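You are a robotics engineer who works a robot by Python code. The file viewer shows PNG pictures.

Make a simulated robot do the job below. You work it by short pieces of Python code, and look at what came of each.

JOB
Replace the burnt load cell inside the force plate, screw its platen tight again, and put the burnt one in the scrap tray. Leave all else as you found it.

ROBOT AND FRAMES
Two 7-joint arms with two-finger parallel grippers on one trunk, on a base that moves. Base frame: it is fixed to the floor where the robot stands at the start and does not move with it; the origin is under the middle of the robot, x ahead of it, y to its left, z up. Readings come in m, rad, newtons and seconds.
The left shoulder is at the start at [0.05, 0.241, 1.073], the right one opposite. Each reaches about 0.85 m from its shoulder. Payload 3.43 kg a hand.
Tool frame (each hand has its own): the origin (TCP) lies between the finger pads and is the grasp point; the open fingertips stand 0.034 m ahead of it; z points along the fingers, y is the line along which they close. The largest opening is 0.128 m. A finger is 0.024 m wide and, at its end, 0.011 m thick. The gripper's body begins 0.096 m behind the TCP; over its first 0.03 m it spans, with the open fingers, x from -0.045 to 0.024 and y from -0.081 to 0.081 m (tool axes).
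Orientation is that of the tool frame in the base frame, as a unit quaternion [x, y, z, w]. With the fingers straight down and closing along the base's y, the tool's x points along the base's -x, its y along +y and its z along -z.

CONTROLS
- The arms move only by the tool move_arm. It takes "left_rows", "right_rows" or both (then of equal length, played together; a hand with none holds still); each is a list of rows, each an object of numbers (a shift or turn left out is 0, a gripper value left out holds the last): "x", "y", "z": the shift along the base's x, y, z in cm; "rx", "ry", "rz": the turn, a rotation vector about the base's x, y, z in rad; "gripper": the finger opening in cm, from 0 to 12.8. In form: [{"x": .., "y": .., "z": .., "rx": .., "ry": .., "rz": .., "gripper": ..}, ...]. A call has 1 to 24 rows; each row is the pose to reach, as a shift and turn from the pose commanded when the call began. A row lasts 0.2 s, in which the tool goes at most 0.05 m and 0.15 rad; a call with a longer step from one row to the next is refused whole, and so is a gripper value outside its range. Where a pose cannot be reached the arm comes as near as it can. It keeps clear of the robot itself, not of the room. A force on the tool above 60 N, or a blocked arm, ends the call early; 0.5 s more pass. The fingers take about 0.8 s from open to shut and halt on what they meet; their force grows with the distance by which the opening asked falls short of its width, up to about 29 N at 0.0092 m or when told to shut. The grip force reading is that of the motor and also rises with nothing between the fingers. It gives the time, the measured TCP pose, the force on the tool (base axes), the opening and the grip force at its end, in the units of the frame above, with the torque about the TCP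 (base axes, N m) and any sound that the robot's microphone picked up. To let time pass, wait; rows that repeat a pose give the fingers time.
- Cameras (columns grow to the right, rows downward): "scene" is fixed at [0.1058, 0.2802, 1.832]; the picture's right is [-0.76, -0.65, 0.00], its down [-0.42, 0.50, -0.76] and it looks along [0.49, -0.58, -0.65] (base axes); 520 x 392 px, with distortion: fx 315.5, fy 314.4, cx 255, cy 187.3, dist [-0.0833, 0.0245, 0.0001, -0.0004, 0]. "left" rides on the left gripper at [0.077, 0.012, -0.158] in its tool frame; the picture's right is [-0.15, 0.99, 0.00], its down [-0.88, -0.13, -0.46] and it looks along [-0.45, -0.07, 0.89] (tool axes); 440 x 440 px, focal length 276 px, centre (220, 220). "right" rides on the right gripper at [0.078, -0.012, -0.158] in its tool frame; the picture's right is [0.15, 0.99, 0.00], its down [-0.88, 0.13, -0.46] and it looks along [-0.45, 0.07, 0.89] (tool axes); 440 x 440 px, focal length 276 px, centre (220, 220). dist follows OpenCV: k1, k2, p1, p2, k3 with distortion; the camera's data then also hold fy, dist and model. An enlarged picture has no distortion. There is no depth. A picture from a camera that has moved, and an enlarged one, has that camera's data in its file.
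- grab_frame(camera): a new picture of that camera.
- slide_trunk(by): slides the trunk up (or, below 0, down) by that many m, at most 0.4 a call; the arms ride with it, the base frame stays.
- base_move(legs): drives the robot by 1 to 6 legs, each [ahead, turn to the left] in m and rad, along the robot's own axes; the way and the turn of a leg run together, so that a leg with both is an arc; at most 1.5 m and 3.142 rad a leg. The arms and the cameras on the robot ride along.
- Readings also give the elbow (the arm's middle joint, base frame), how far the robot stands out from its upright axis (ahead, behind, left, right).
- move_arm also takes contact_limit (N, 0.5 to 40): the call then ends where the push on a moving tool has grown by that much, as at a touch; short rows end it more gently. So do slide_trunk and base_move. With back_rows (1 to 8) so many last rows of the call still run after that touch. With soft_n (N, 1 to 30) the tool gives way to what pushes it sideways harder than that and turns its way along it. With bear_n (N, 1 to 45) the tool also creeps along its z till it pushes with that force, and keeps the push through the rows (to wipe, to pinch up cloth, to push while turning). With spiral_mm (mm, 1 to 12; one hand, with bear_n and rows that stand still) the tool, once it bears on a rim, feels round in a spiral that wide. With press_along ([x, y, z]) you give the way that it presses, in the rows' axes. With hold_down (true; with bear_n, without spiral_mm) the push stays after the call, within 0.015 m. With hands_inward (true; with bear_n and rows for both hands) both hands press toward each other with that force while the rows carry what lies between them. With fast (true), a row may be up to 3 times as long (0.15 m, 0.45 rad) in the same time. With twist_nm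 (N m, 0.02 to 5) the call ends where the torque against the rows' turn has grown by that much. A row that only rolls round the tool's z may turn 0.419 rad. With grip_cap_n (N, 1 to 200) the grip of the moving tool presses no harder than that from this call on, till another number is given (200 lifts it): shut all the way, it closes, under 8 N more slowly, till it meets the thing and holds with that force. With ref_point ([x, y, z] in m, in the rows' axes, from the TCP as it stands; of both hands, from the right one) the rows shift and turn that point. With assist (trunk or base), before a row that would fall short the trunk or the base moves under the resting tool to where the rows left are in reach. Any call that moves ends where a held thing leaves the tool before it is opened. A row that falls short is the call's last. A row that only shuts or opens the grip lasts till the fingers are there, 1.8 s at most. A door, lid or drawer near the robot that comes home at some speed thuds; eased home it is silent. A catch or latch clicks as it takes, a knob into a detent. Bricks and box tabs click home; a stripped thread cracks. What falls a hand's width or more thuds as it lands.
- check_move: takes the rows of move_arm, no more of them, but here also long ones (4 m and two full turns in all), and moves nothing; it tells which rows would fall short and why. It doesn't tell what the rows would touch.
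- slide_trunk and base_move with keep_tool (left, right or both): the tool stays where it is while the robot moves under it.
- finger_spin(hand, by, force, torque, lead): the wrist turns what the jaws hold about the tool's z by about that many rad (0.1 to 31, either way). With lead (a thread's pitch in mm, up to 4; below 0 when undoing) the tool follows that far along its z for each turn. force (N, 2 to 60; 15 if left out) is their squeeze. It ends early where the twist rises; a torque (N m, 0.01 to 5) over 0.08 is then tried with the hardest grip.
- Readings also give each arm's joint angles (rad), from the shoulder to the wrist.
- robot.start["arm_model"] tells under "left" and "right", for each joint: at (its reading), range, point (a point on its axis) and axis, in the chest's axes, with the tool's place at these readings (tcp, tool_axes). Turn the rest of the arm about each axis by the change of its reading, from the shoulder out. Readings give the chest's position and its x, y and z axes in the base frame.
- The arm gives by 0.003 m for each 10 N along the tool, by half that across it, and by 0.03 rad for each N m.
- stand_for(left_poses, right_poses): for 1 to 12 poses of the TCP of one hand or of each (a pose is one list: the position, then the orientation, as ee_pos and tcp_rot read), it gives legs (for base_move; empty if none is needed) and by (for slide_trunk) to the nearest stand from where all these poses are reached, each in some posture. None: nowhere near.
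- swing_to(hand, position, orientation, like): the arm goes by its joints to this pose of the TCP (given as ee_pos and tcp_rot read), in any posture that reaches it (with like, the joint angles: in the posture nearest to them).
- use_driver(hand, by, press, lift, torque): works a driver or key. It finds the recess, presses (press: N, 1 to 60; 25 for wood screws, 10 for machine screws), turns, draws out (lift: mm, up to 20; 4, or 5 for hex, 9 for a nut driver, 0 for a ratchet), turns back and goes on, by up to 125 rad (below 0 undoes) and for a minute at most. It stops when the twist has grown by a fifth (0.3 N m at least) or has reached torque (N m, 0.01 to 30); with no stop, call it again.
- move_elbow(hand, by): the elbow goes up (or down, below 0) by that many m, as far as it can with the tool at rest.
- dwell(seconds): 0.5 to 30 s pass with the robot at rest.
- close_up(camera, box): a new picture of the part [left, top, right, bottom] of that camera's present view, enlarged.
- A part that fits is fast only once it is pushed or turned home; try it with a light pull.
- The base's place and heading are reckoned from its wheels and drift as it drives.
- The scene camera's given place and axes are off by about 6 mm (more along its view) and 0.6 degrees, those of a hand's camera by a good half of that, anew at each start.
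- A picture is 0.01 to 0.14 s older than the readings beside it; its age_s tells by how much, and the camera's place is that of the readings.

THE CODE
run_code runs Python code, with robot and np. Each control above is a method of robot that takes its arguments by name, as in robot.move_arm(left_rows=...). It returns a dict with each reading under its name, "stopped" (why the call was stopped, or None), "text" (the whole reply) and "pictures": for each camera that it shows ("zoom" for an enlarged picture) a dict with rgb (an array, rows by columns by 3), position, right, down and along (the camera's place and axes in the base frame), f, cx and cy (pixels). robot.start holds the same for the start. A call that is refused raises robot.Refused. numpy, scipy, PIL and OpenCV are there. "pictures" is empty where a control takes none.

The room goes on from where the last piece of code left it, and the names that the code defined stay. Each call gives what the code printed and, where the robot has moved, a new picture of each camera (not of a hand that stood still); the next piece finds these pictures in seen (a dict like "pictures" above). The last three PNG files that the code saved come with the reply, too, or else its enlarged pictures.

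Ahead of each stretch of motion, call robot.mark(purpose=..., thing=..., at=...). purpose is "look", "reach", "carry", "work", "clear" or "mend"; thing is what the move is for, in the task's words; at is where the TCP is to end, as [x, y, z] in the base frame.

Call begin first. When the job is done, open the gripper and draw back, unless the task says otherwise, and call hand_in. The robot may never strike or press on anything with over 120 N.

Request:
begin()

```text
The code runs in /workdir/runs/start0.
clock: 0.0
left_ee_pos: [0.5666, 0.2248, 1.1496]
left_tcp_rot: [0.0, 1.0, 0.0, 0.002]
left_force: [-0.3, 0.0, -0.9]
left_ft_torque: [0.01, 0.03, 0.0]
left_opening: 0.128
left_grasp_force: 0.1
left_joint angles: [2.197, 0.183, -1.951, 0.459, 2.073, -2.011, 0.271]
left_elbow: [0.3032, 0.2775, 1.248]
right_ee_pos: [0.3512, -0.1266, 0.9665]
right_tcp_rot: [0.001, 1.0, 0.0, -0.001]
right_force: [-0.8, 0.4, 0.3]
right_ft_torque: [-0.02, 0.0, 0.01]
right_opening: 0.1281
right_grasp_force: 0.0
right_joint angles: [1.822, 0.661, -1.401, 2.068, -1.236, 1.754, -1.688]
right_elbow: [0.2982, -0.415, 1.1408]
trunk travel left (down, up): [-0.245, 0.156]
robot x, y, heading: [-0.003, 0.0039, 0.001]
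stands out: [0.611, 0.28, 0.345, 0.478]
chest position: [0.0001, -0.0008, 1.0732]
chest axes: [[1.0, 0.0, 0.0], [0.0, 1.0, 0.0], [0.0, 0.0, 1.0]]
at 0 s; pictures: scene, right, left
```

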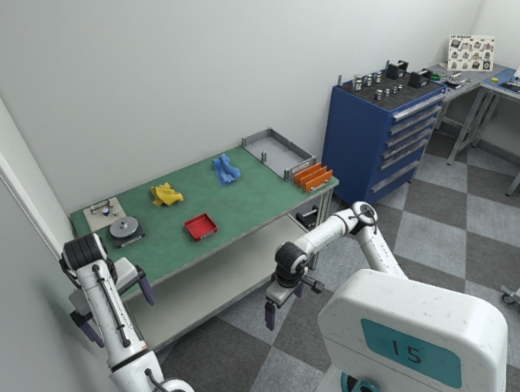

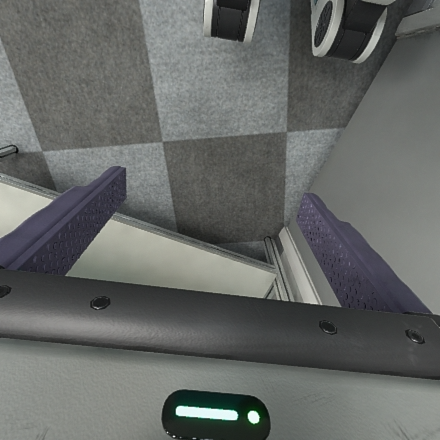

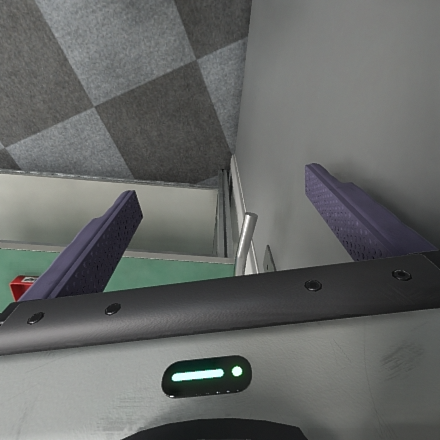

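```python
from PIL import Image
import cv2
def save(pic,name):
    Image.fromarray(pic['rgb']).save(name)
r=robot.close_up(camera='scene',box=[70,180,170,260]); save(r['pictures']['zoom'],'a.png'); z1=r['pictures']['zoom']
print({k:v for k,v in z1.items() if k!='rgb'}, z1['rgb'].shape)
r=robot.close_up(camera='scene',box=[140,140,270,250]); save(r['pictures']['zoom'],'b.png')
r=robot.close_up(camera='scene',box=[230,115,350,205]); save(r['pictures']['zoom'],'c.png')
print(robot.start.keys()); print(robot.start['arm_model'])
```

```text
{'position': array([0.1058, 0.2802, 1.832 ]), 'right': array([-0.7604, -0.6495,  0.    ]), 'down': array([-0.424 ,  0.4965, -0.7575]), 'along': array([ 0.4919, -0.576 , -0.6529]), 'f': 1492.5, 'cx': 913.3, 'cy': 35.5, 'age_s': 0.043} (392, 520, 3)
dict_keys(['stopped', 'text', 'clock', 'left_ee_pos', 'left_tcp_rot', 'left_force', 'left_ft_torque', 'left_opening', 'left_grasp_force', 'left_joint angles', 'left_elbow', 'right_ee_pos', 'right_tcp_rot', 'right_force', 'right_ft_torque', 'right_opening', 'right_grasp_force', 'right_joint angles', 'right_elbow', 'trunk travel left (down, up)', 'robot x, y, heading', 'stands out', 'chest position', 'chest axes', 'pictures', 'arm_model'])
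{'left': {'at': [2.19772, 0.18343, -1.95128, 0.45955, 2.07363, -2.0101, 0.27018], 'range': [[-1.15192, 2.96706], [-0.40143, 2.56563], [-2.56563, 2.56563], [0.03491, 2.51327], [-2.86234, 2.86234], [-2.00713, 2.00713], [-3.00197, 3.00197]], 'point': [[0.05, 0.1767, 0.0], [0.05, 0.2411, 0.0], [0.124, 0.2581, 0.0536], [0.3039, 0.2794, 0.1748], [0.3882, 0.2742, 0.2246], [0.5659, 0.225, 0.3118], [0.5661, 0.225, 0.2568]], 'axis': [[0.0, -1.0, 0.0], [-0.5867, 0.0, 0.8098], [-0.7962, -0.1824, -0.5769], [0.4899, 0.3652, -0.7916], [-0.8711, 0.2415, -0.4277], [-0.2667, -0.9638, -0.0009], [-0.0028, -0.0001, 1.0]], 'slides': [False, False, False, False, False, False, False], 'tcp': [0.5666, 0.225, 0.0758], 'tool_axes': [[-1.0, -0.0001, -0.0028], [-0.0001, 1.0, 0.0001], [0.0028, 0.0001, -1.0]]}, 'right': {'at': [1.82265, 0.66148, -1.40115, 2.06822, -1.23587, 1.75388, -1.68704], 'range': [[-1.15192, 2.96706], [-0.40143, 2.56563], [-2.56563, 2.56563], [0.03491, 2.51327], [-2.86234, 2.86234], [-2.00713, 2.00713], [-3.00197, 3.00197]], 'point': [[0.05, -0.1768, 0.0], [0.05, -0.2412, 0.0], [0.1211, -0.2983, 0.0183], [0.2978, -0.416, 0.0672], [0.3273, -0.3256, 0.0912], [0.3505, -0.1264, 0.1284], [0.3505, -0.1264, 0.0734]], 'axis': [[0.0, -1.0, 0.0], [0.2491, 0.0, -0.9685], [0.7642, -0.6143, 0.1966], [-0.346, -0.1332, 0.9288], [0.1137, 0.9766, 0.1824], [-0.9933, 0.1155, 0.0005], [-0.0004, 0.0004, -1.0]], 'slides': [False, False, False, False, False, False, False], 'tcp': [0.3504, -0.1263, -0.1076], 'tool_axes': [[-1.0, -0.0004, 0.0004], [-0.0004, 1.0, 0.0004], [-0.0004, 0.0004, -1.0]]}}
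at 0 s; pictures: a.png, b.png, c.png
```

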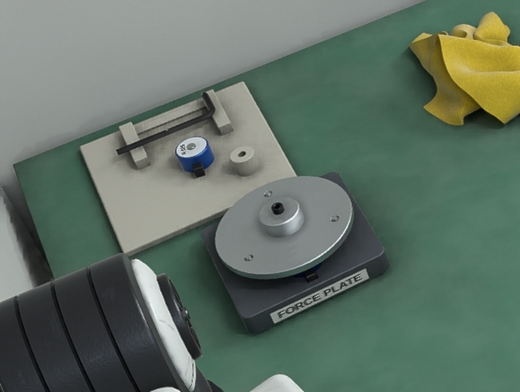

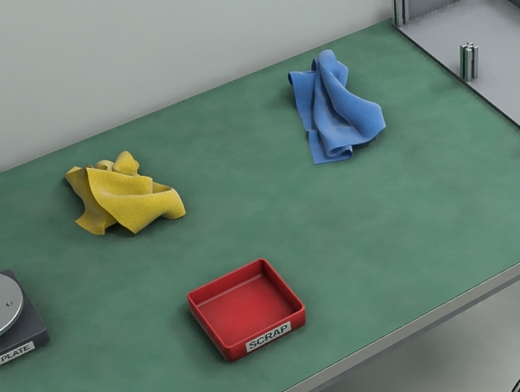

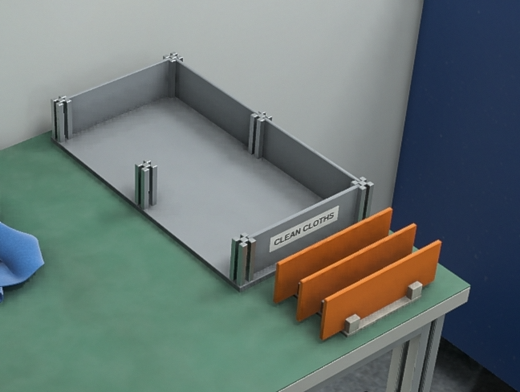

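```python
def zoom(cam,box,name=None,scale=2):
    r=robot.close_up(camera=cam,box=box); p=r['pictures']['zoom']
    if name:
        im=Image.fromarray(p['rgb']); im=im.resize((im.width*scale,im.height*scale),Image.LANCZOS); im.save(name)
    return p
za=zoom('scene',[82,192,130,228],'a.png')
zb=zoom('scene',[104,210,152,250],'b.png')
zc=zoom('scene',[0,150,200,392],'c.png')
for z in (za,zb,zc): print({k:v for k,v in z.items() if k!='rgb'})
print({k:v for k,v in robot.start['pictures']['left'].items() if k!='rgb'})
```

```text
{'position': array([0.1058, 0.2802, 1.832 ]), 'right': array([-0.7604, -0.6495,  0.    ]), 'down': array([-0.424 ,  0.4965, -0.7575]), 'along': array([ 0.4919, -0.576 , -0.6529]), 'f': 3234.8, 'cx': 1818.1, 'cy': -43.4, 'age_s': 0.043}
{'position': array([0.1058, 0.2802, 1.832 ]), 'right': array([-0.7604, -0.6495,  0.    ]), 'down': array([-0.424 ,  0.4965, -0.7575]), 'along': array([ 0.4919, -0.576 , -0.6529]), 'f': 2991.6, 'cx': 1483.7, 'cy': -218.2, 'age_s': 0.043}
{'position': array([0.1058, 0.2802, 1.832 ]), 'right': array([-0.7604, -0.6495,  0.    ]), 'down': array([-0.424 ,  0.4965, -0.7575]), 'along': array([ 0.4919, -0.576 , -0.6529]), 'f': 477.3, 'cx': 443.8, 'cy': 59.4, 'age_s': 0.043}
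{'position': array([0.4876, 0.2356, 1.3062]), 'right': array([1.470e-01, 9.891e-01, 6.000e-04]), 'down': array([ 0.8787, -0.1309,  0.4591]), 'along': array([ 0.4542, -0.067 , -0.8884]), 'f': 276.2, 'cx': 220.0, 'cy': 220.0, 'age_s': 0.024}
at 0 s; pictures: a.png, b.png, c.png
```

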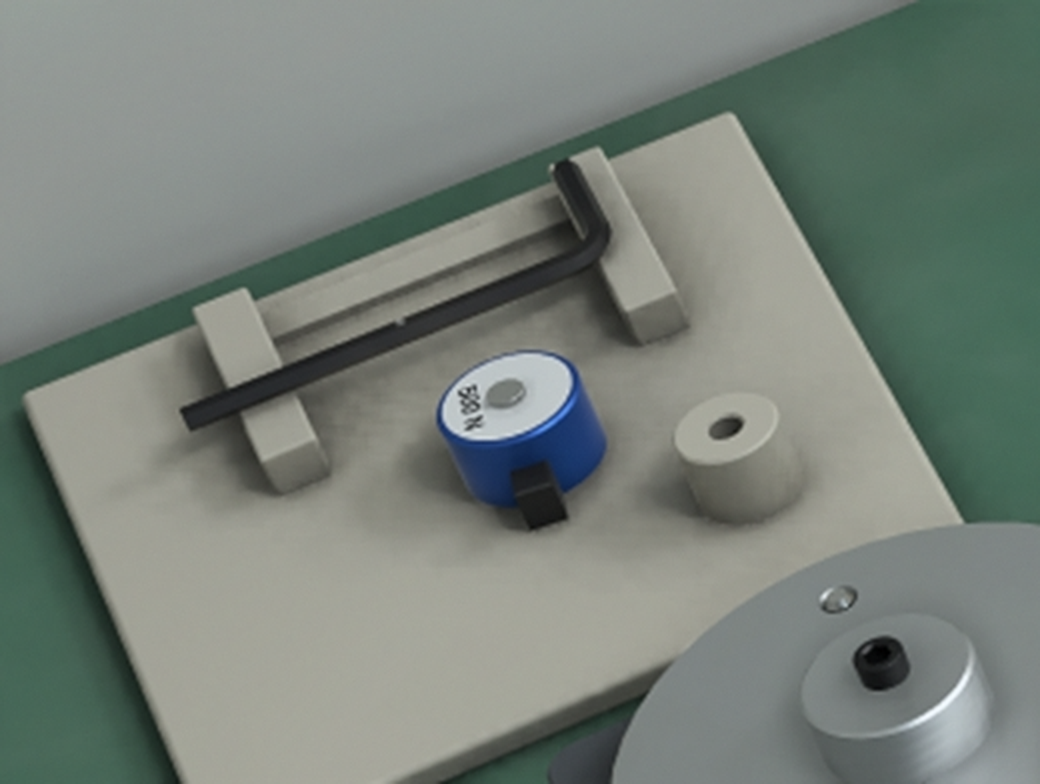

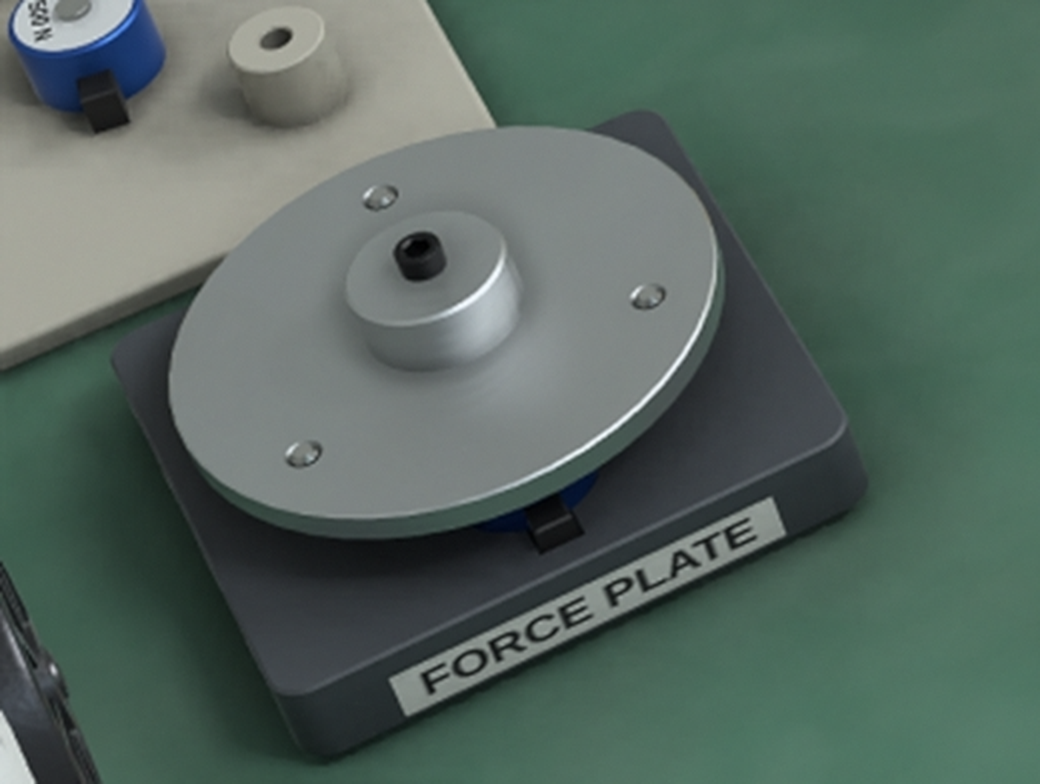

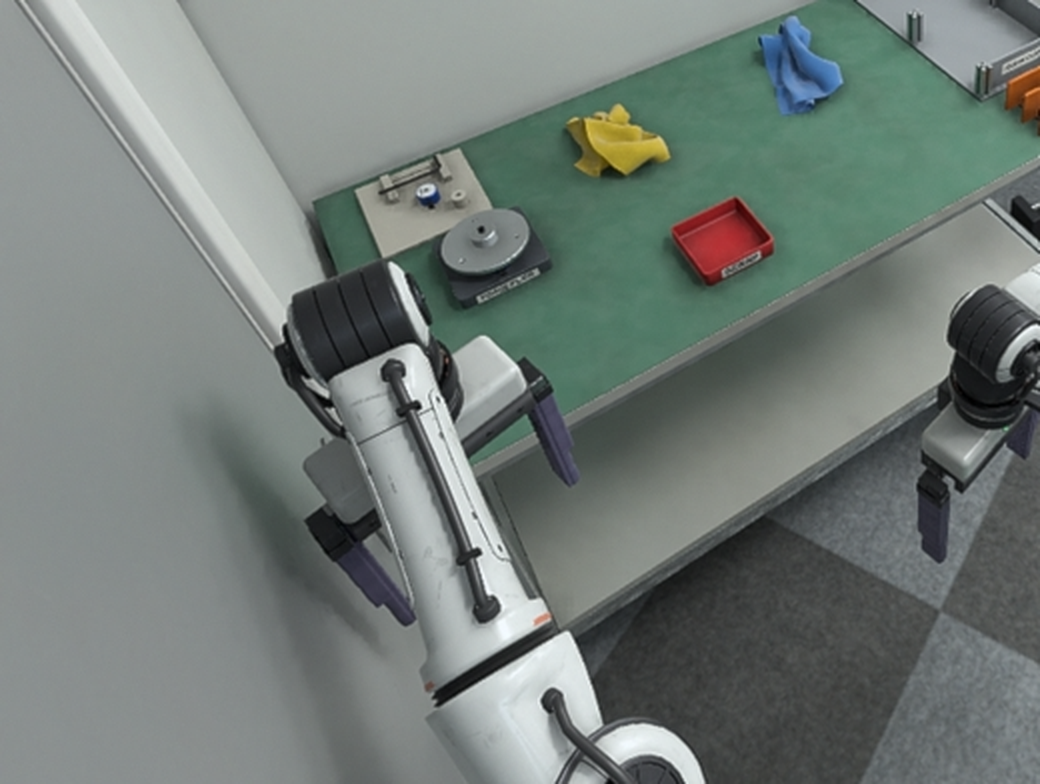

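```python
from scipy.spatial.transform import Rotation as Rot
def ray(p,u,v,scale=1):
    u=(u+0.5)/scale-0.5 if scale!=1 else u; v=(v+0.5)/scale-0.5 if scale!=1 else v
    if 'dist' in p and p['dist'] is not None:
        K=np.array([[p['f'],0,p['cx']],[0,p.get('fy',p['f']),p['cy']],[0,0,1]])
        x,y=cv2.undistortPoints(np.array([[[u,v]]],float),K,np.array(p['dist'],float))[0,0]
    else:
        x=(u-p['cx'])/p['f']; y=(v-p['cy'])/p['f']
    d=np.array(p['along'])+x*np.array(p['right'])+y*np.array(p['down'])
    return np.array(p['position']),d/np.linalg.norm(d)
def onz(p,u,v,z,scale=1):
    o,d=ray(p,u,v,scale); return o+d*(z-o[2])/d[2]
def tri(rays):
    A=np.zeros((3,3));b=np.zeros(3)
    for o,d in rays:
        M=np.eye(3)-np.outer(d,d);A+=M;b+=M@o
    x=np.linalg.solve(A,b)
    return x,[float(np.linalg.norm((np.eye(3)-np.outer(d,d))@(x-o))) for o,d in rays]
def proj(p,X,scale=1):
    q=np.array(X)-p['position'];z=q@p['along']
    u=p['cx']+p['f']*(q@p['right'])/z; v=p['cy']+p['f']*(q@p['down'])/z
    return np.array([(u+0.5)*scale-0.5,(v+0.5)*scale-0.5]).T
np.set_printoptions(precision=4,suppress=True,linewidth=150)
zl=zoom('left',[0,230,90,320],'a.png')
zl2=zoom('left',[190,180,300,290],'b.png')
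zt=zoom('scene',[175,205,225,245],'c.png')
print(robot.start['pictures']['scene'].keys())
```

```text
dict_keys(['position', 'right', 'down', 'along', 'f', 'cx', 'cy', 'fy', 'dist', 'model', 'age_s', 'rgb'])
at 0 s; pictures: a.png, b.png, c.png
```

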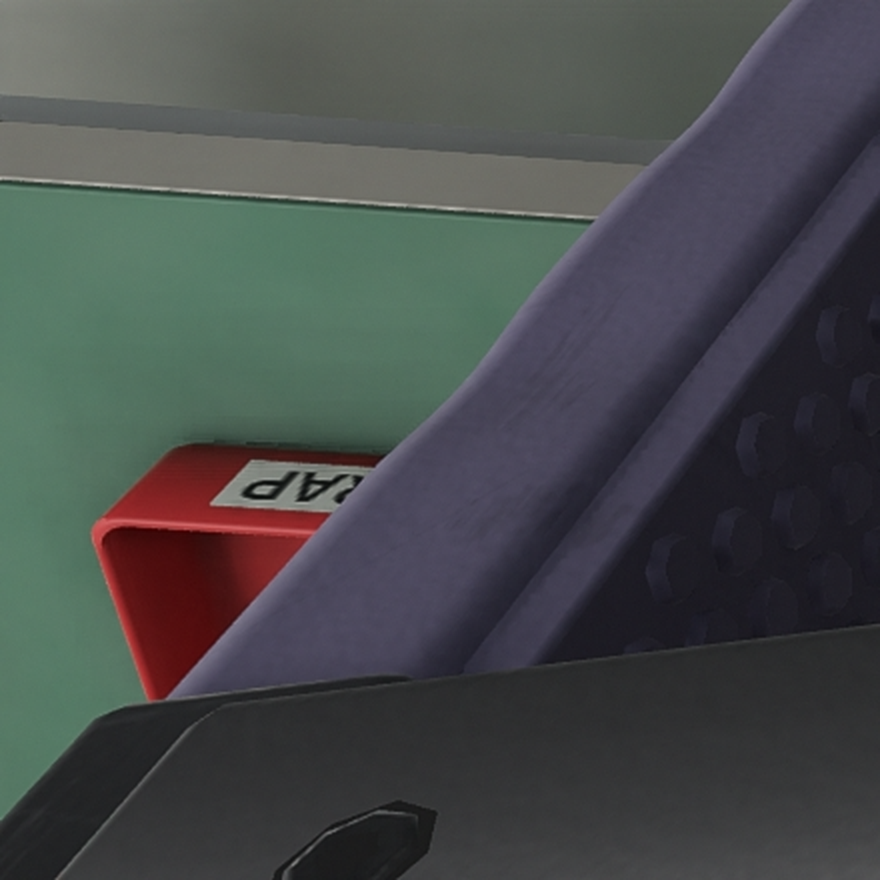

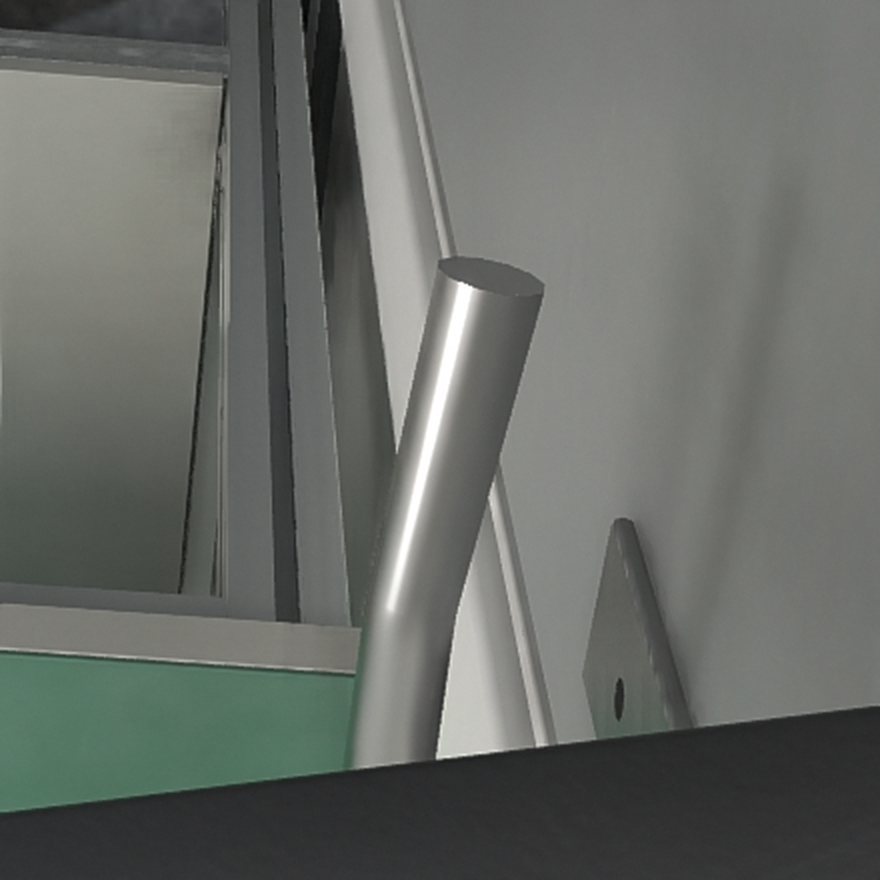

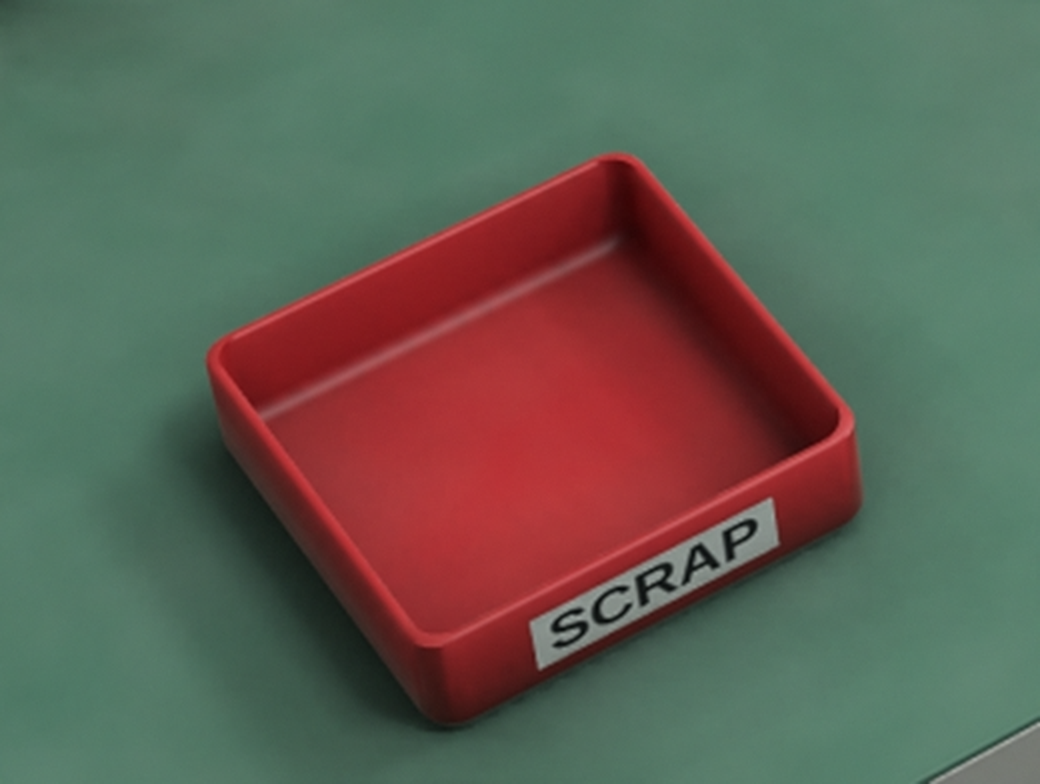

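```python
print(tri([ray(zl,210,505,2),ray(zt,773,499,2)]))
print(tri([ray(zl,249,460,2),ray(zt,779,545,2)]))
print(tri([ray(zl,180,446,2),ray(zt,858,513,2)]))
S=robot.start['pictures']['scene'];L0=robot.start['pictures']['left'];R0=robot.start['pictures']['right']
for H in (0.76,):
    print('front edge',onz(L0,0,248,H),onz(L0,234,263,H),onz(zc,480,465,H,2),onz(zc,1039,145,H,2),onz(S,339,181,H))
    print('back',onz(zc,313,202,H,2),onz(zc,800,8,H,2))
    print('plate base corners',[onz(zb,*q,H,2) for q in [(320,762),(868,497)]])
    print('board',[onz(z1,*q,H+0.006) for q in [(81,147),(245,82),(124,254)]])
print('floor wall L',onz(L0,251,0,0),onz(L0,234,150,0),onz(R0,398,42,0),onz(R0,291,222,0))
print('handle',[onz(zl2,490,275,z,2) for z in (0.95,1.0,1.05)])
```

```text
(array([ 0.8508, -0.3043,  0.7796]), [0.0012077043848712943, 0.0012077043848710677])
(array([ 0.85 , -0.304,  0.764]), [0.0007238826030237033, 0.0007238826030238634])
(array([ 0.8482, -0.3268,  0.7565]), [0.0006668137234329532, 0.0006668137234329166])
front edge [ 0.764  -0.3273  0.76  ] [0.8877 0.2107 0.76  ] [0.8728 0.1432 0.76  ] [ 0.6794 -0.7791  0.76  ] [ 0.6047 -0.9976  0.76  ]
back [1.4684 0.0688 0.76  ] [ 1.2669 -0.8096  0.76  ]
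plate base corners [array([1.0965, 0.0282, 0.76  ]), array([ 1.0689, -0.0961,  0.76  ])]
board [array([1.4344, 0.0147, 0.766 ]), array([ 1.3966, -0.1448,  0.766 ]), array([1.2669, 0.0571, 0.766 ])]
floor wall L [0.2489 0.39   0.    ] [0.7983 0.2568 0.    ] [0.0707 0.4533 0.    ] [0.804 0.272 0.   ]
handle [array([0.6672, 0.2544, 0.95  ]), array([0.642 , 0.2518, 1.    ]), array([0.6168, 0.2491, 1.05  ])]
at 0 s; pictures: none, as the robot has not moved
```

```python
H=0.757
th=-0.226
U=np.array([np.cos(th),np.sin(th),0]);V=np.array([-np.sin(th),np.cos(th),0]);Z=np.array([0,0,1.])
B=np.array([U,V,Z])
def uv(p): return B@np.array(p)
def xy(u,v,z): return B.T@np.array([u,v,z])
zr=zoom('right',[180,0,440,130],'a.png')
zs=zoom('scene',[240,190,520,392],'b.png')
zk=zoom('scene',[98,196,116,210],'c.png')
print([onz(R0,*q,0.04) for q in [(232,40),(350,62),(205,30),(388,10)]])
print('key',[uv(onz(za,*q,H+0.022,2)) for q in [(186,418),(400,337),(603,250),(563,165)]])
print('cell',uv(onz(za,508,394,H+0.028,2)),'holder',uv(onz(za,726,427,H+0.026,2)))
print('screw',uv(onz(zb,419,246,H+0.075,2)))
print('tray',[uv(onz(zt,*q,H+0.028,2)) for q in [(205,350),(622,150),(858,420),(430,650)]])
# vertical direction in image at key
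P=onz(za,603,250,H+0.022,2); print(proj(za,P,2),proj(za,P+0.03*Z,2),proj(za,P+0.03*U,2))
```

```text
[array([ 0.1531, -0.1141,  0.04  ]), array([0.1565, 0.2952, 0.04  ]), array([ 0.1389, -0.2059,  0.04  ]), array([0.0012, 0.3633, 0.04  ])]
key [array([1.3496, 0.3081, 0.779 ]), array([1.3476, 0.2612, 0.779 ]), array([1.3491, 0.2143, 0.779 ]), array([1.3845, 0.2129, 0.779 ])]
cell [1.3064 0.247  0.785 ] holder [1.2685 0.2102 0.783 ]
screw [1.1258 0.2094 0.832 ]
tray [array([ 1.0096, -0.0212,  0.785 ]), array([ 1.0088, -0.1316,  0.785 ]), array([ 0.9004, -0.1318,  0.785 ]), array([ 0.8985, -0.0201,  0.785 ])]
[603.224  250.3829] [563.6515 156.8562] [564.1082 180.2604]
at 0 s; pictures: a.png, b.png, c.png
```

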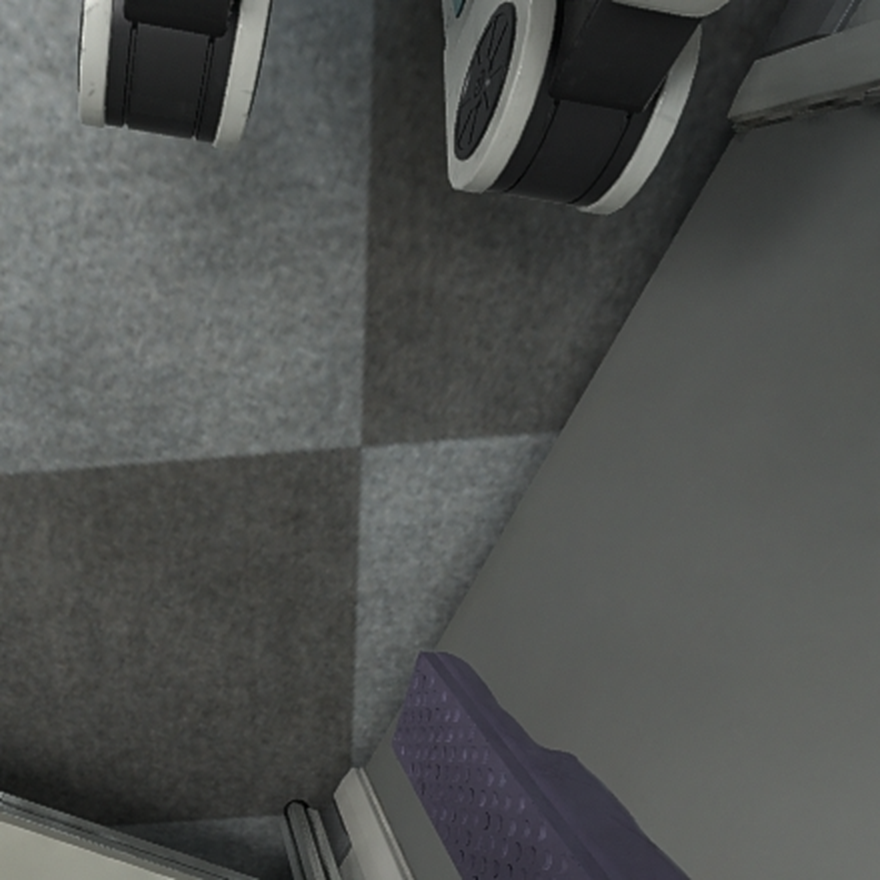

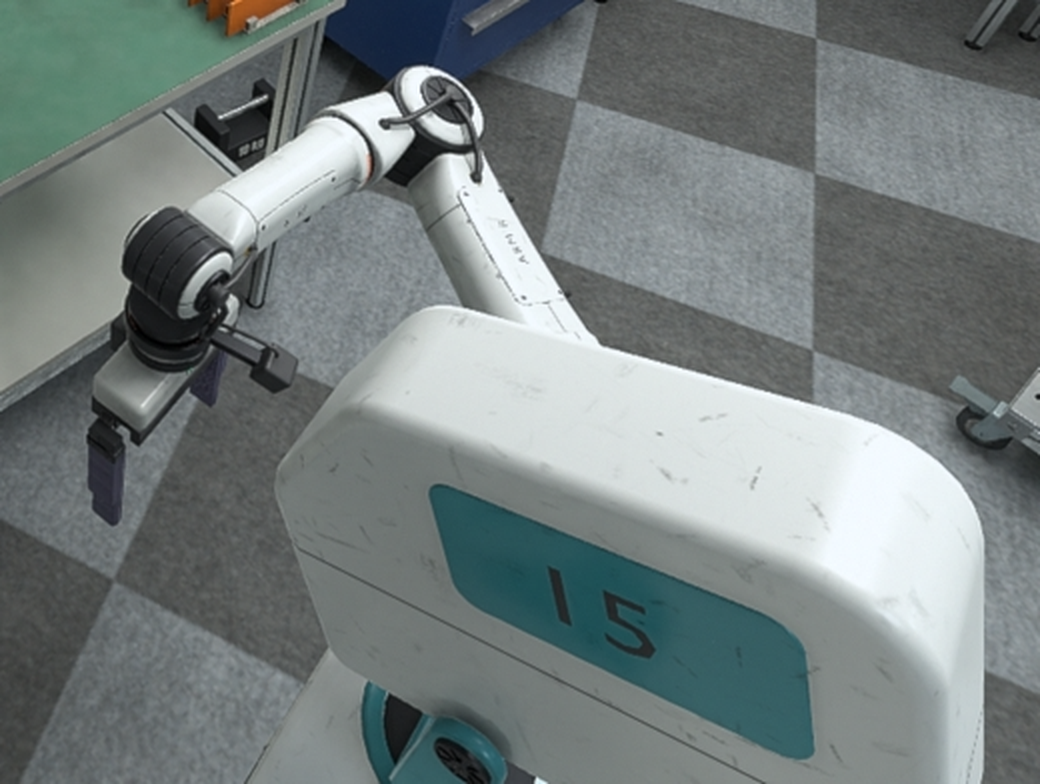

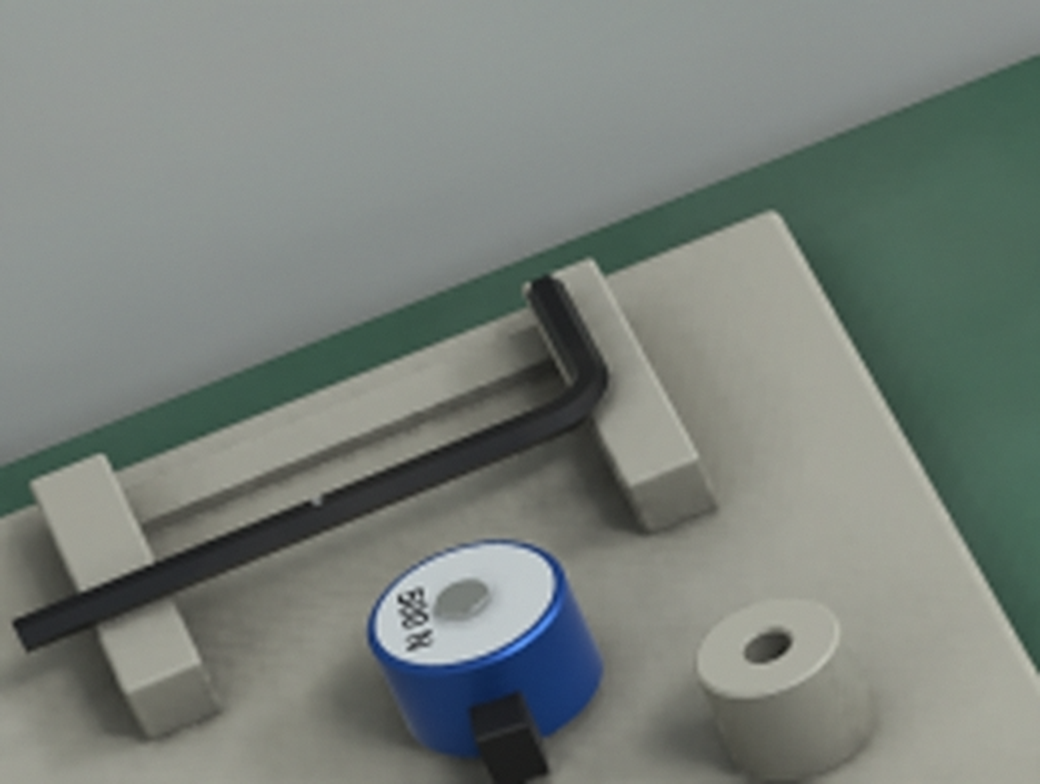

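```python
Rdown=Rot.from_quat([0,1,0,0])
Rb=Rot.from_rotvec([0,0,th])
def ori(yaw=0,tilt=0,roll=0):
    # bench frame: yaw about z of the fingers-down pose, then tilt (fingers point ahead) about v, roll (fingers point left) about u
    return Rb*Rot.from_rotvec([np.radians(roll),0,0])*Rot.from_rotvec([0,-np.radians(tilt),0])*Rot.from_rotvec([0,0,np.radians(yaw)])*Rdown
def pose(u,v,z,R): return list(map(float,xy(u,v,z)))+list(map(float,R.as_quat()))
def endof(legs,x=0,y=0,h=0):
    for a,t in legs:
        if abs(t)<1e-6: x+=a*np.cos(h);y+=a*np.sin(h)
        else:
            r=a/t;x+=r*(np.sin(h+t)-np.sin(h));y+=-r*(np.cos(h+t)-np.cos(h))
        h+=t
    return uv([x,y,0])[:2],np.degrees(h-th)
for nm,kw in dict(
  plate=dict(left_poses=[pose(1.125,.21,.86,ori())]),
  cell=dict(left_poses=[pose(1.125,.21,.86,ori()),pose(1.306,.247,.80,ori())]),
  key=dict(left_poses=[pose(1.125,.21,.86,ori()),pose(1.35,.26,.80,ori(90))]),
  keyR=dict(right_poses=[pose(1.125,.21,.86,ori()),pose(1.35,.26,.80,ori(90))]),
  plateR=dict(right_poses=[pose(1.125,.21,.86,ori())]),
  far=dict(left_poses=[pose(1.7,.0,.86,ori())]),
  ).items():
    r=robot.stand_for(**kw); print(nm,r['text'])
    if r.get('legs'): print('   ->',endof(r['legs']))
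for z in (0.2,0.3,0.4): print('shelf',z,uv(onz(L0,215,186,z)),uv(onz(L0,0,170,z)),uv(onz(R0,270,268,z)),uv(onz(R0,0,175,z)),uv(onz(zc,575,632,z,2)))
print('leg',uv(onz(zr,297,805,0,2)),'door frame',uv(onz(zr,336,795,0,2)),uv(onz(zr,360,768,0,2)), uv(onz(zr,735,130,0,2)))
```

```text
plate legs: [[0.45, 0.0], [0.0, -1.047]]
by: 0.0
   -> (array([0.4386, 0.1008]), np.float64(-47.039834980240585))
cell legs: [[0.525, 0.0], [0.0, -1.571]]
by: 0.0
   -> (array([0.5116, 0.1176]), np.float64(-77.06282344509572))
key legs: None
by: None
keyR legs: None
by: None
plateR legs: [[0.525, 0.0], [0.0, 0.524]]
by: 0.0
   -> (array([0.5116, 0.1176]), np.float64(42.97183463481174))
far legs: None
by: None
shelf 0.2 [0.8322 0.3505 0.2   ] [ 0.8318 -0.5376  0.2   ] [0.8688 0.3737 0.2   ] [ 0.8513 -0.6754  0.2   ] [0.8444 0.3295 0.2   ]
shelf 0.3 [0.7952 0.3494 0.3   ] [ 0.7948 -0.4583  0.3   ] [0.8069 0.3255 0.3   ] [ 0.7913 -0.6103  0.3   ] [0.7951 0.3275 0.3   ]
shelf 0.4 [0.7581 0.3484 0.4   ] [ 0.7578 -0.3791  0.4   ] [0.745  0.2772 0.4   ] [ 0.7313 -0.5452  0.4   ] [0.7458 0.3255 0.4   ]
leg [0.8373 0.3817 0.    ] door frame [0.803  0.4251 0.    ] [0.7528 0.4363 0.    ] [-0.0404  0.4475  0.    ]
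at 0 s; pictures: scene
```

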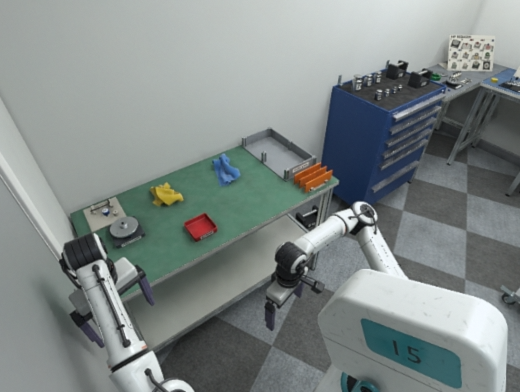

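```python
import time
t0=time.time()
for u in (1.1,1.15,1.2,1.25,1.3):
    r=robot.stand_for(left_poses=[pose(u,.15,.86,ori())],right_poses=[pose(u,-.33,.86,ori())]); print(u,r['legs'],r['by'], endof(r['legs']) if r['legs'] else '')
for tilt in (10,20,30,45):
  for yaw in (90,-90):
    r=robot.stand_for(left_poses=[pose(1.35-0.028*np.sin(np.radians(tilt)),.26,.78+0.028*np.cos(np.radians(tilt)),ori(yaw,tilt))]); print(tilt,yaw,r['legs'],r['by'], endof(r['legs']) if r['legs'] else '')
print(time.time()-t0)
```

```text
1.1 [[0.0, -0.588], [0.5408, 0.0], [0.0, 0.326]] 0.0 (array([ 0.5058, -0.1915]), np.float64(-2.0626480624709607))
1.15 None None 
1.2 None None 
1.25 None None 
1.3 None None 
10 90 [[0.525, 0.0], [0.0, -1.571]] 0.0 (array([0.5116, 0.1176]), np.float64(-77.06282344509572))
10 -90 [[0.525, 0.0], [0.0, -1.571]] 0.0 (array([0.5116, 0.1176]), np.float64(-77.06282344509572))
20 90 [[0.525, 0.0], [0.0, -1.047]] 0.0 (array([0.5116, 0.1176]), np.float64(-47.039834980240585))
20 -90 [[0.525, 0.0], [0.0, -1.047]] 0.0 (array([0.5116, 0.1176]), np.float64(-47.039834980240585))
30 90 [[0.525, 0.0], [0.0, -1.047]] 0.0 (array([0.5116, 0.1176]), np.float64(-47.039834980240585))
30 -90 [[0.525, 0.0], [0.0, -1.047]] 0.0 (array([0.5116, 0.1176]), np.float64(-47.039834980240585))
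45 90 [[0.525, 0.0], [0.0, -1.047]] 0.0 (array([0.5116, 0.1176]), np.float64(-47.039834980240585))
45 -90 [[0.525, 0.0], [0.0, -1.047]] 0.0 (array([0.5116, 0.1176]), np.float64(-47.039834980240585))
3.560175657272339
at 0 s; pictures: scene
```

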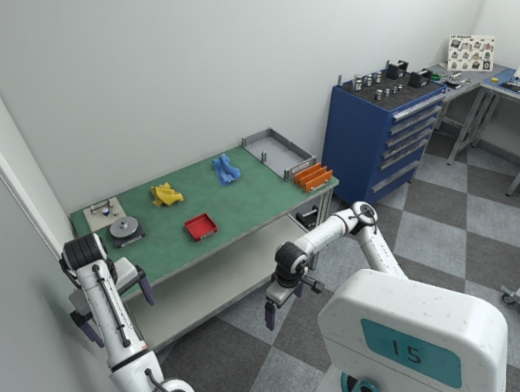

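```python
st=robot.start
def row(dp,rv,g=None):
    d=dict(x=float(dp[0]*100),y=float(dp[1]*100),z=float(dp[2]*100),rx=float(rv[0]),ry=float(rv[1]),rz=float(rv[2]))
    if g is not None: d['gripper']=float(g)
    return d
p0=np.array(st['right_ee_pos'])
for z in (0.85,0.75,0.68):
    rows=[row(np.array([x,-0.05,z])-p0,[0,np.radians(50),0],0) for x in np.arange(0.30,0.0,-0.02)]
    r=robot.check_move(right_rows=rows); print(z,r['text']); 
print(r.keys())
```

```text
0.85 right hand would fall short: row 8, 9, 10, 11, 12, 13, 14, 15 (row 8: the arm would meet the robot's body; short by 0.012 m and 0.0 rad; no clear posture reaches the last pose from here; it does with the base -0.2 m ahead and 0.0 to the left; with assist the robot looks for a place from which the rows are in reach)
0.75 right hand would fall short: row 10, 11, 12, 13, 14, 15 (row 10: the arm would meet the robot's body; short by 0.022 m and 0.0 rad; no clear posture reaches the last pose from here; it does with the base -0.2 m ahead and 0.0 to the left; with assist the robot looks for a place from which the rows are in reach)
0.68 right hand would fall short: row 10, 11, 12, 13, 14, 15 (row 10: the arm would meet the robot's body; short by 0.022 m and 0.0 rad; no clear posture reaches the last pose from here; it does with the base -0.2 m ahead and 0.0 to the left; with assist the robot looks for a place from which the rows are in reach)
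dict_keys(['stopped', 'text', 'right hand would fall short', 'pictures'])
at 0 s; pictures: scene
```

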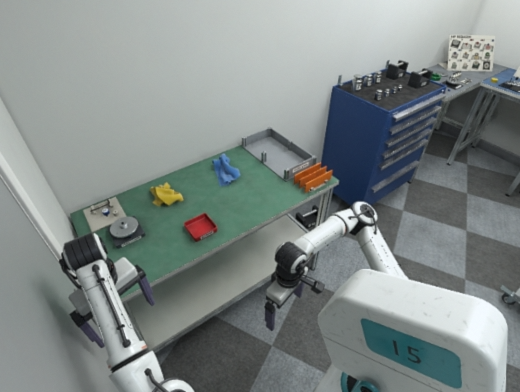

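```python
import re
for y in (-0.12,-0.18,-0.24):
  for z in (0.78,0.70):
    xs=np.arange(0.24,-0.1,-0.02)
    rows=[row(np.array([x,y,z])-p0,[0,np.radians(40),0],0) for x in xs]
    r=robot.check_move(right_rows=rows); print(y,z,r['text'][:170]); 
AM=st['arm_model']
def fk(side,q):
    m=AM[side];R=np.eye(3);t=np.zeros(3);pts=[]
    for i in range(7):
        a=np.array(m['axis'][i]);a=a/np.linalg.norm(a);p=np.array(m['point'][i])
        pts.append(R@p+t)
        Ri=Rot.from_rotvec(a*(q[i]-m['at'][i])).as_matrix()
        t=R@(p-Ri@p)+t;R=R@Ri
    return R@np.array(m['tcp'])+t,R@np.array(m['tool_axes']).T,np.array(pts)
p,R,pts=fk('left',np.zeros(7));print(p,R,pts)
p,R,pts=fk('right',np.zeros(7));print(p,R,pts)
```

```text
-0.12 0.78 right hand would fall short: row 7, 8, 9, 10, 11, 12, 13, 14, 15, 16, 17 (row 7: the arm would meet the robot's body; short by 0.018 m and 0.0 rad; no clear posture reach
-0.12 0.7 right hand would fall short: row 7, 8, 9, 10, 11, 12, 13, 14, 15, 16, 17 (row 7: the arm would meet the robot's body; short by 0.018 m and 0.0 rad; no clear posture reach
-0.18 0.78 right hand would fall short: row 7, 8, 9, 10, 11, 12, 13, 14, 15, 16, 17 (row 7: the arm would meet the robot's body; short by 0.018 m and 0.0 rad; no clear posture reach
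-0.18 0.7 right hand would fall short: row 7, 8, 9, 10, 11, 12, 13, 14, 15, 16, 17 (row 7: the arm would meet the robot's body; short by 0.018 m and 0.0 rad; no clear posture reach
-0.24 0.78 right hand would fall short: row 7, 8, 9, 10, 11, 12, 13, 14, 15, 16, 17 (row 7: the arm would meet the robot's body; short by 0.018 m and 0.0 rad; no clear posture reach
-0.24 0.7 right hand would fall short: row 7, 8, 9, 10, 11, 12, 13, 14, 15, 16, 17 (row 7: the arm would meet the robot's body; short by 0.018 m and 0.0 rad; no clear posture reach
[ 0.0501  0.2412 -0.8459] [[-1.      0.0002  0.0002]
 [ 0.0002  1.     -0.    ]
 [-0.0002 -0.     -1.    ]] [[ 0.05    0.1767  0.    ]
 [ 0.05    0.2411  0.    ]
 [ 0.05    0.2411 -0.0929]
 [ 0.07    0.2412 -0.31  ]
 [ 0.05    0.2412 -0.406 ]
 [ 0.05    0.2413 -0.6099]
 [ 0.0501  0.2413 -0.6649]]
[ 0.05   -0.2411 -0.8459] [[-1.      0.0001 -0.    ]
 [ 0.0001  1.      0.    ]
 [ 0.      0.     -1.    ]] [[ 0.05   -0.1768  0.    ]
 [ 0.05   -0.2412  0.    ]
 [ 0.05   -0.2412 -0.093 ]
 [ 0.07   -0.2411 -0.31  ]
 [ 0.05   -0.2412 -0.406 ]
 [ 0.05   -0.2411 -0.6099]
 [ 0.05   -0.2411 -0.6649]]
at 0 s; pictures: scene
```

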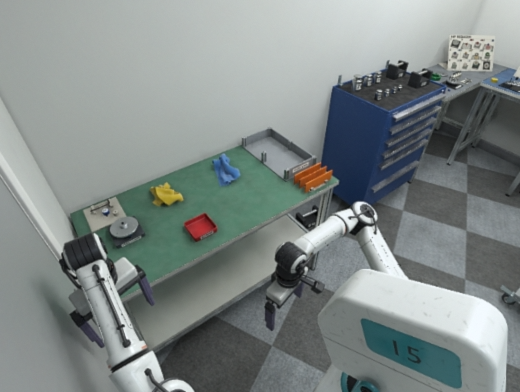

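```python
for q in [(190,0),(305,208)]:
    o,d=ray(zc,*q,2);o=uv(o);d=uv(d)
    for u in (1.42,1.45,1.5): print(q,o+d*(u-o[0])/d[0])
for y in (-0.28,-0.32,-0.36):
  for z in (0.78,):
    xs=np.arange(0.24,-0.1,-0.02)
    rows=[row(np.array([x,y,z])-p0,[0,np.radians(40),0],0) for x in xs]
    r=robot.check_move(right_rows=rows); print(y,z,r['text'][:170]); 
zd=zoom('scene',[20,120,140,260],'a.png')
ze=zoom('scene',[300,340,400,392],'b.png')
```

```text
(190, 0) [1.42   0.4059 1.1378]
(190, 0) [1.45   0.4083 1.1227]
(190, 0) [1.5    0.4123 1.0976]
(305, 208) [1.42   0.4099 0.7514]
(305, 208) [1.45   0.4124 0.7279]
(305, 208) [1.5    0.4165 0.6888]
-0.28 0.78 right hand would fall short: row 9, 10, 11, 12, 13, 14, 15, 16, 17 (row 9: joint 4 at its end (1 is at the shoulder); short by 0.012 m and 0.0 rad; the last pose is in re
-0.32 0.78 right hand would fall short: row 10, 11, 12, 13, 14, 15, 16, 17 (row 10: joint 4 at its end (1 is at the shoulder); short by 0.02 m and 0.0 rad; the last pose is in reach
-0.36 0.78 right hand would fall short: row 11, 12, 13, 14, 15, 16, 17 (row 11: joint 4 at its end (1 is at the shoulder); short by 0.017 m and 0.0 rad; the last pose is in reach wi
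at 0 s; pictures: scene, a.png, b.png
```

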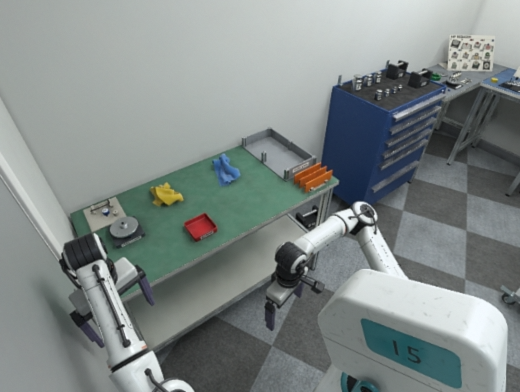

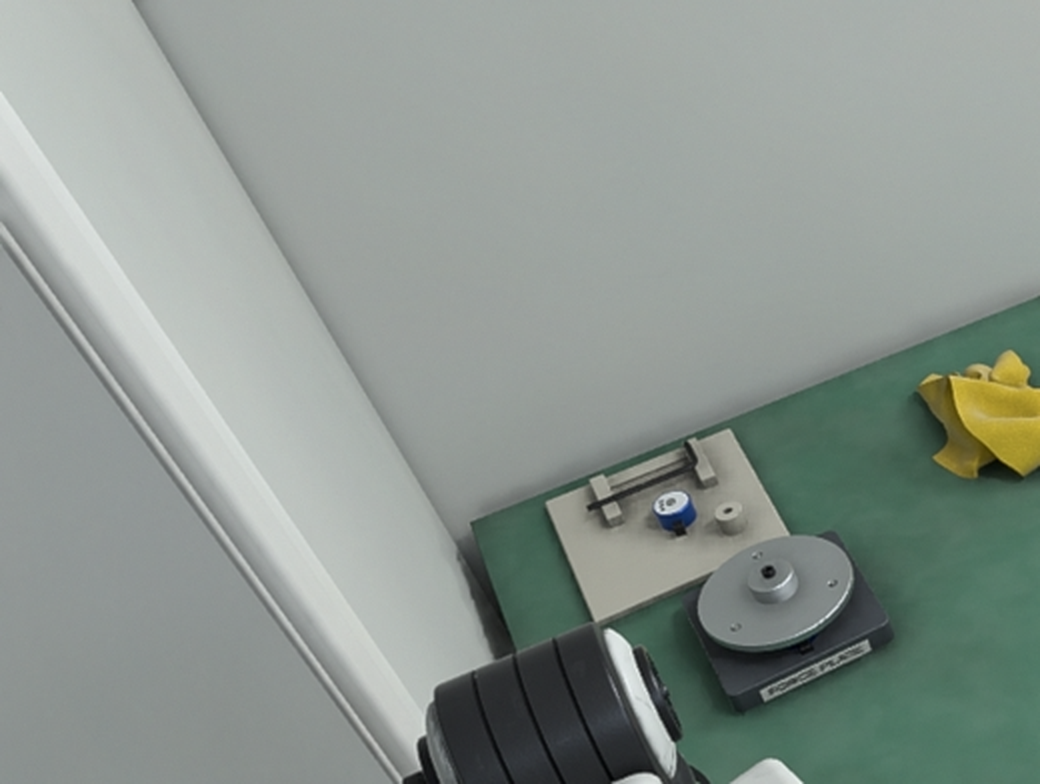

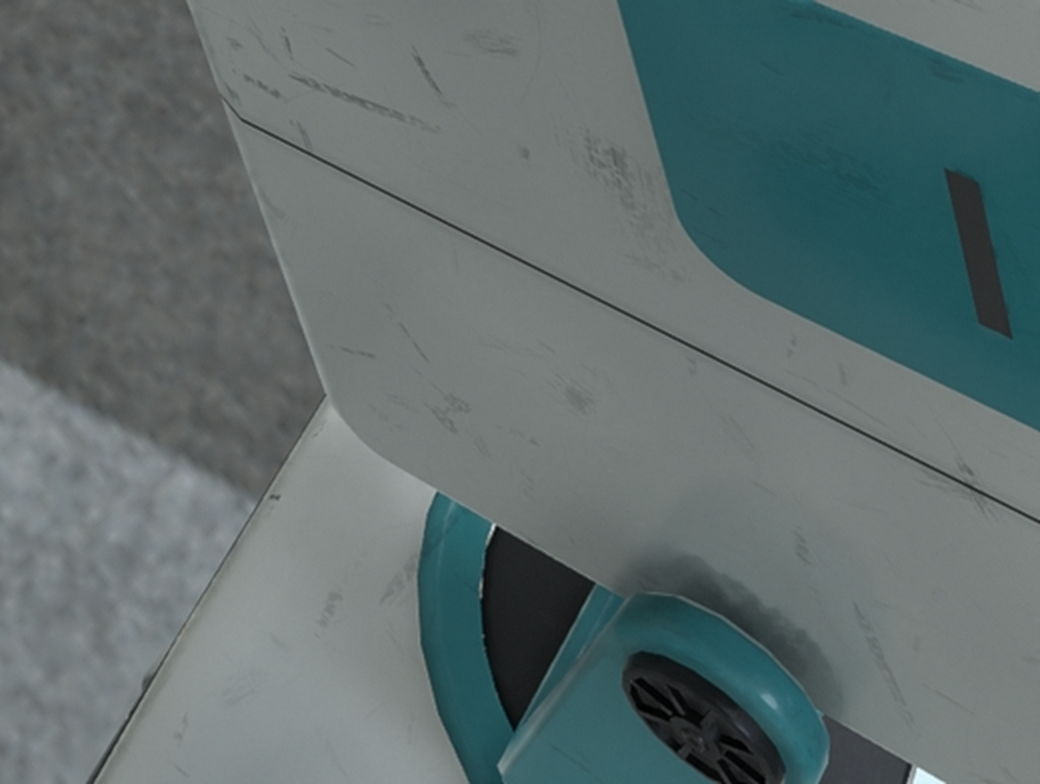

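```python
def show(r,side='left'):
    print('stopped:',r['stopped'],'| t',r.get('clock'))
    for s in ([side] if side!='both' else ['left','right']):
        print(s,'uv',uv(r[s+'_ee_pos']),'F',uv(r[s+'_force']),'T',uv(r[s+'_ft_torque']),'open',r[s+'_opening'],'grip',r[s+'_grasp_force'])
        print('  q',r[s+'_joint angles'],'elbow',uv(r[s+'_elbow']))
    print('  chest',uv(r['chest position']),'base',r['robot x, y, heading'], '|', r['text'].splitlines()[-1])
legs=[[0.04,-0.47],[0.52,0]]
print(endof(legs))
robot.mark(purpose='reach',thing='force plate',at=list(map(float,xy(1.15,-0.05,1.15))))
r=robot.base_move(legs=legs); last=r; show(r,'both'); print(r['text'])
```

```text
(array([ 0.5442, -0.126 ]), np.float64(-13.980170201192085))
stopped: stopped in leg 2: the robot was blocked (the scanner: something stands in the base's way); the commanded pose is now the measured one | t 8.8
left uv [ 1.1385 -0.045   1.1497] F [-0.5097 -0.0146  0.    ] T [-0.027  -0.0165  0.01  ] open 0.128 grip 0.1
  q [2.197, 0.185, -1.948, 0.461, 2.072, -2.011, 0.271] elbow [0.8969 0.072  1.2463]
right uv [ 0.8418 -0.3334  0.9657] F [-0.5847 -0.1344 -0.6   ] T [-0.0022  0.0097  0.03  ] open 0.1281 grip 0.0
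  q [1.822, 0.661, -1.4, 2.068, -1.236, 1.754, -1.688] elbow [ 0.7197 -0.5984  1.1403]
  chest [ 0.5342 -0.1249  1.0731] base [0.4898, -0.2427, -0.473] | stopped in leg 2: the robot was blocked (the scanner: something stands in the base's way); the commanded pose is now the measured one
clock: 8.8
left_ee_pos: [1.0995, -0.299, 1.1497]
left_tcp_rot: [0.234, 0.972, -0.001, 0.002]
left_force: [-0.5, 0.1, 0.0]
left_ft_torque: [-0.03, -0.01, 0.01]
left_opening: 0.128
left_grasp_force: 0.1
left_joint angles: [2.197, 0.185, -1.948, 0.461, 2.072, -2.011, 0.271]
left_elbow: [0.8902, -0.1308, 1.2463]
right_ee_pos: [0.7457, -0.5136, 0.9657]
right_tcp_rot: [0.233, 0.972, 0.0, 0.001]
right_force: [-0.6, 0.0, -0.6]
right_ft_torque: [0.0, 0.01, 0.03]
right_opening: 0.1281
right_grasp_force: 0.0
right_joint angles: [1.822, 0.661, -1.4, 2.068, -1.236, 1.754, -1.688]
right_elbow: [0.5673, -0.7445, 1.1403]
trunk travel left (down, up): [-0.245, 0.156]
robot x, y, heading: [0.4898, -0.2427, -0.473]
stands out: [0.611, 0.28, 0.345, 0.478]
chest position: [0.4926, -0.2414, 1.0731]
chest axes: [[0.8905, -0.4551, 0.0], [0.4551, 0.8905, 0.0], [0.0, 0.0, 1.0]]
stops so far: 1
stopped in leg 2: the robot was blocked (the scanner: something stands in the base's way); the commanded pose is now the measured one
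at 9 s; pictures: scene, right, left
```

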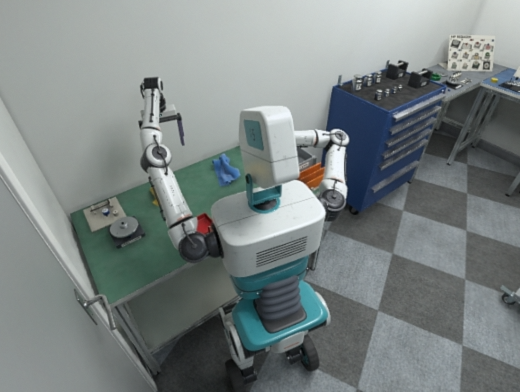

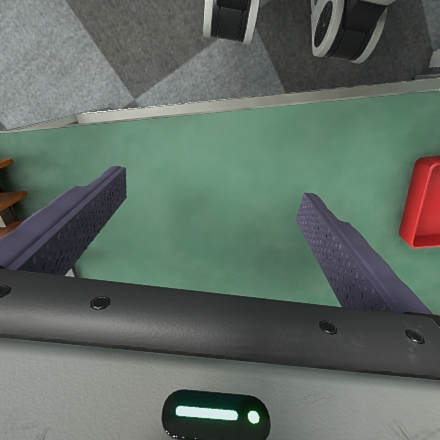

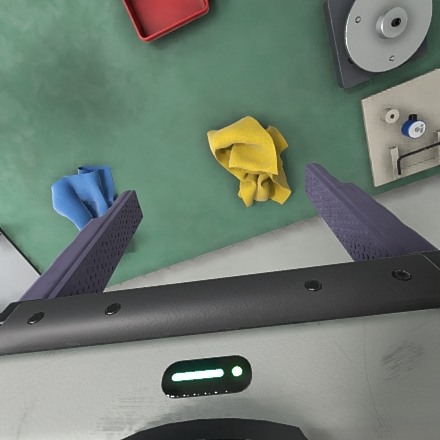

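```python
L1=seen['left'];S1=seen['scene']
l1a=zoom('left',[360,100,440,180],'a.png')
l1b=zoom('left',[325,0,440,115],'b.png')
s1a=zoom('scene',[50,190,200,340],'c.png')
```

```text
at 9 s; pictures: a.png, b.png, c.png
```

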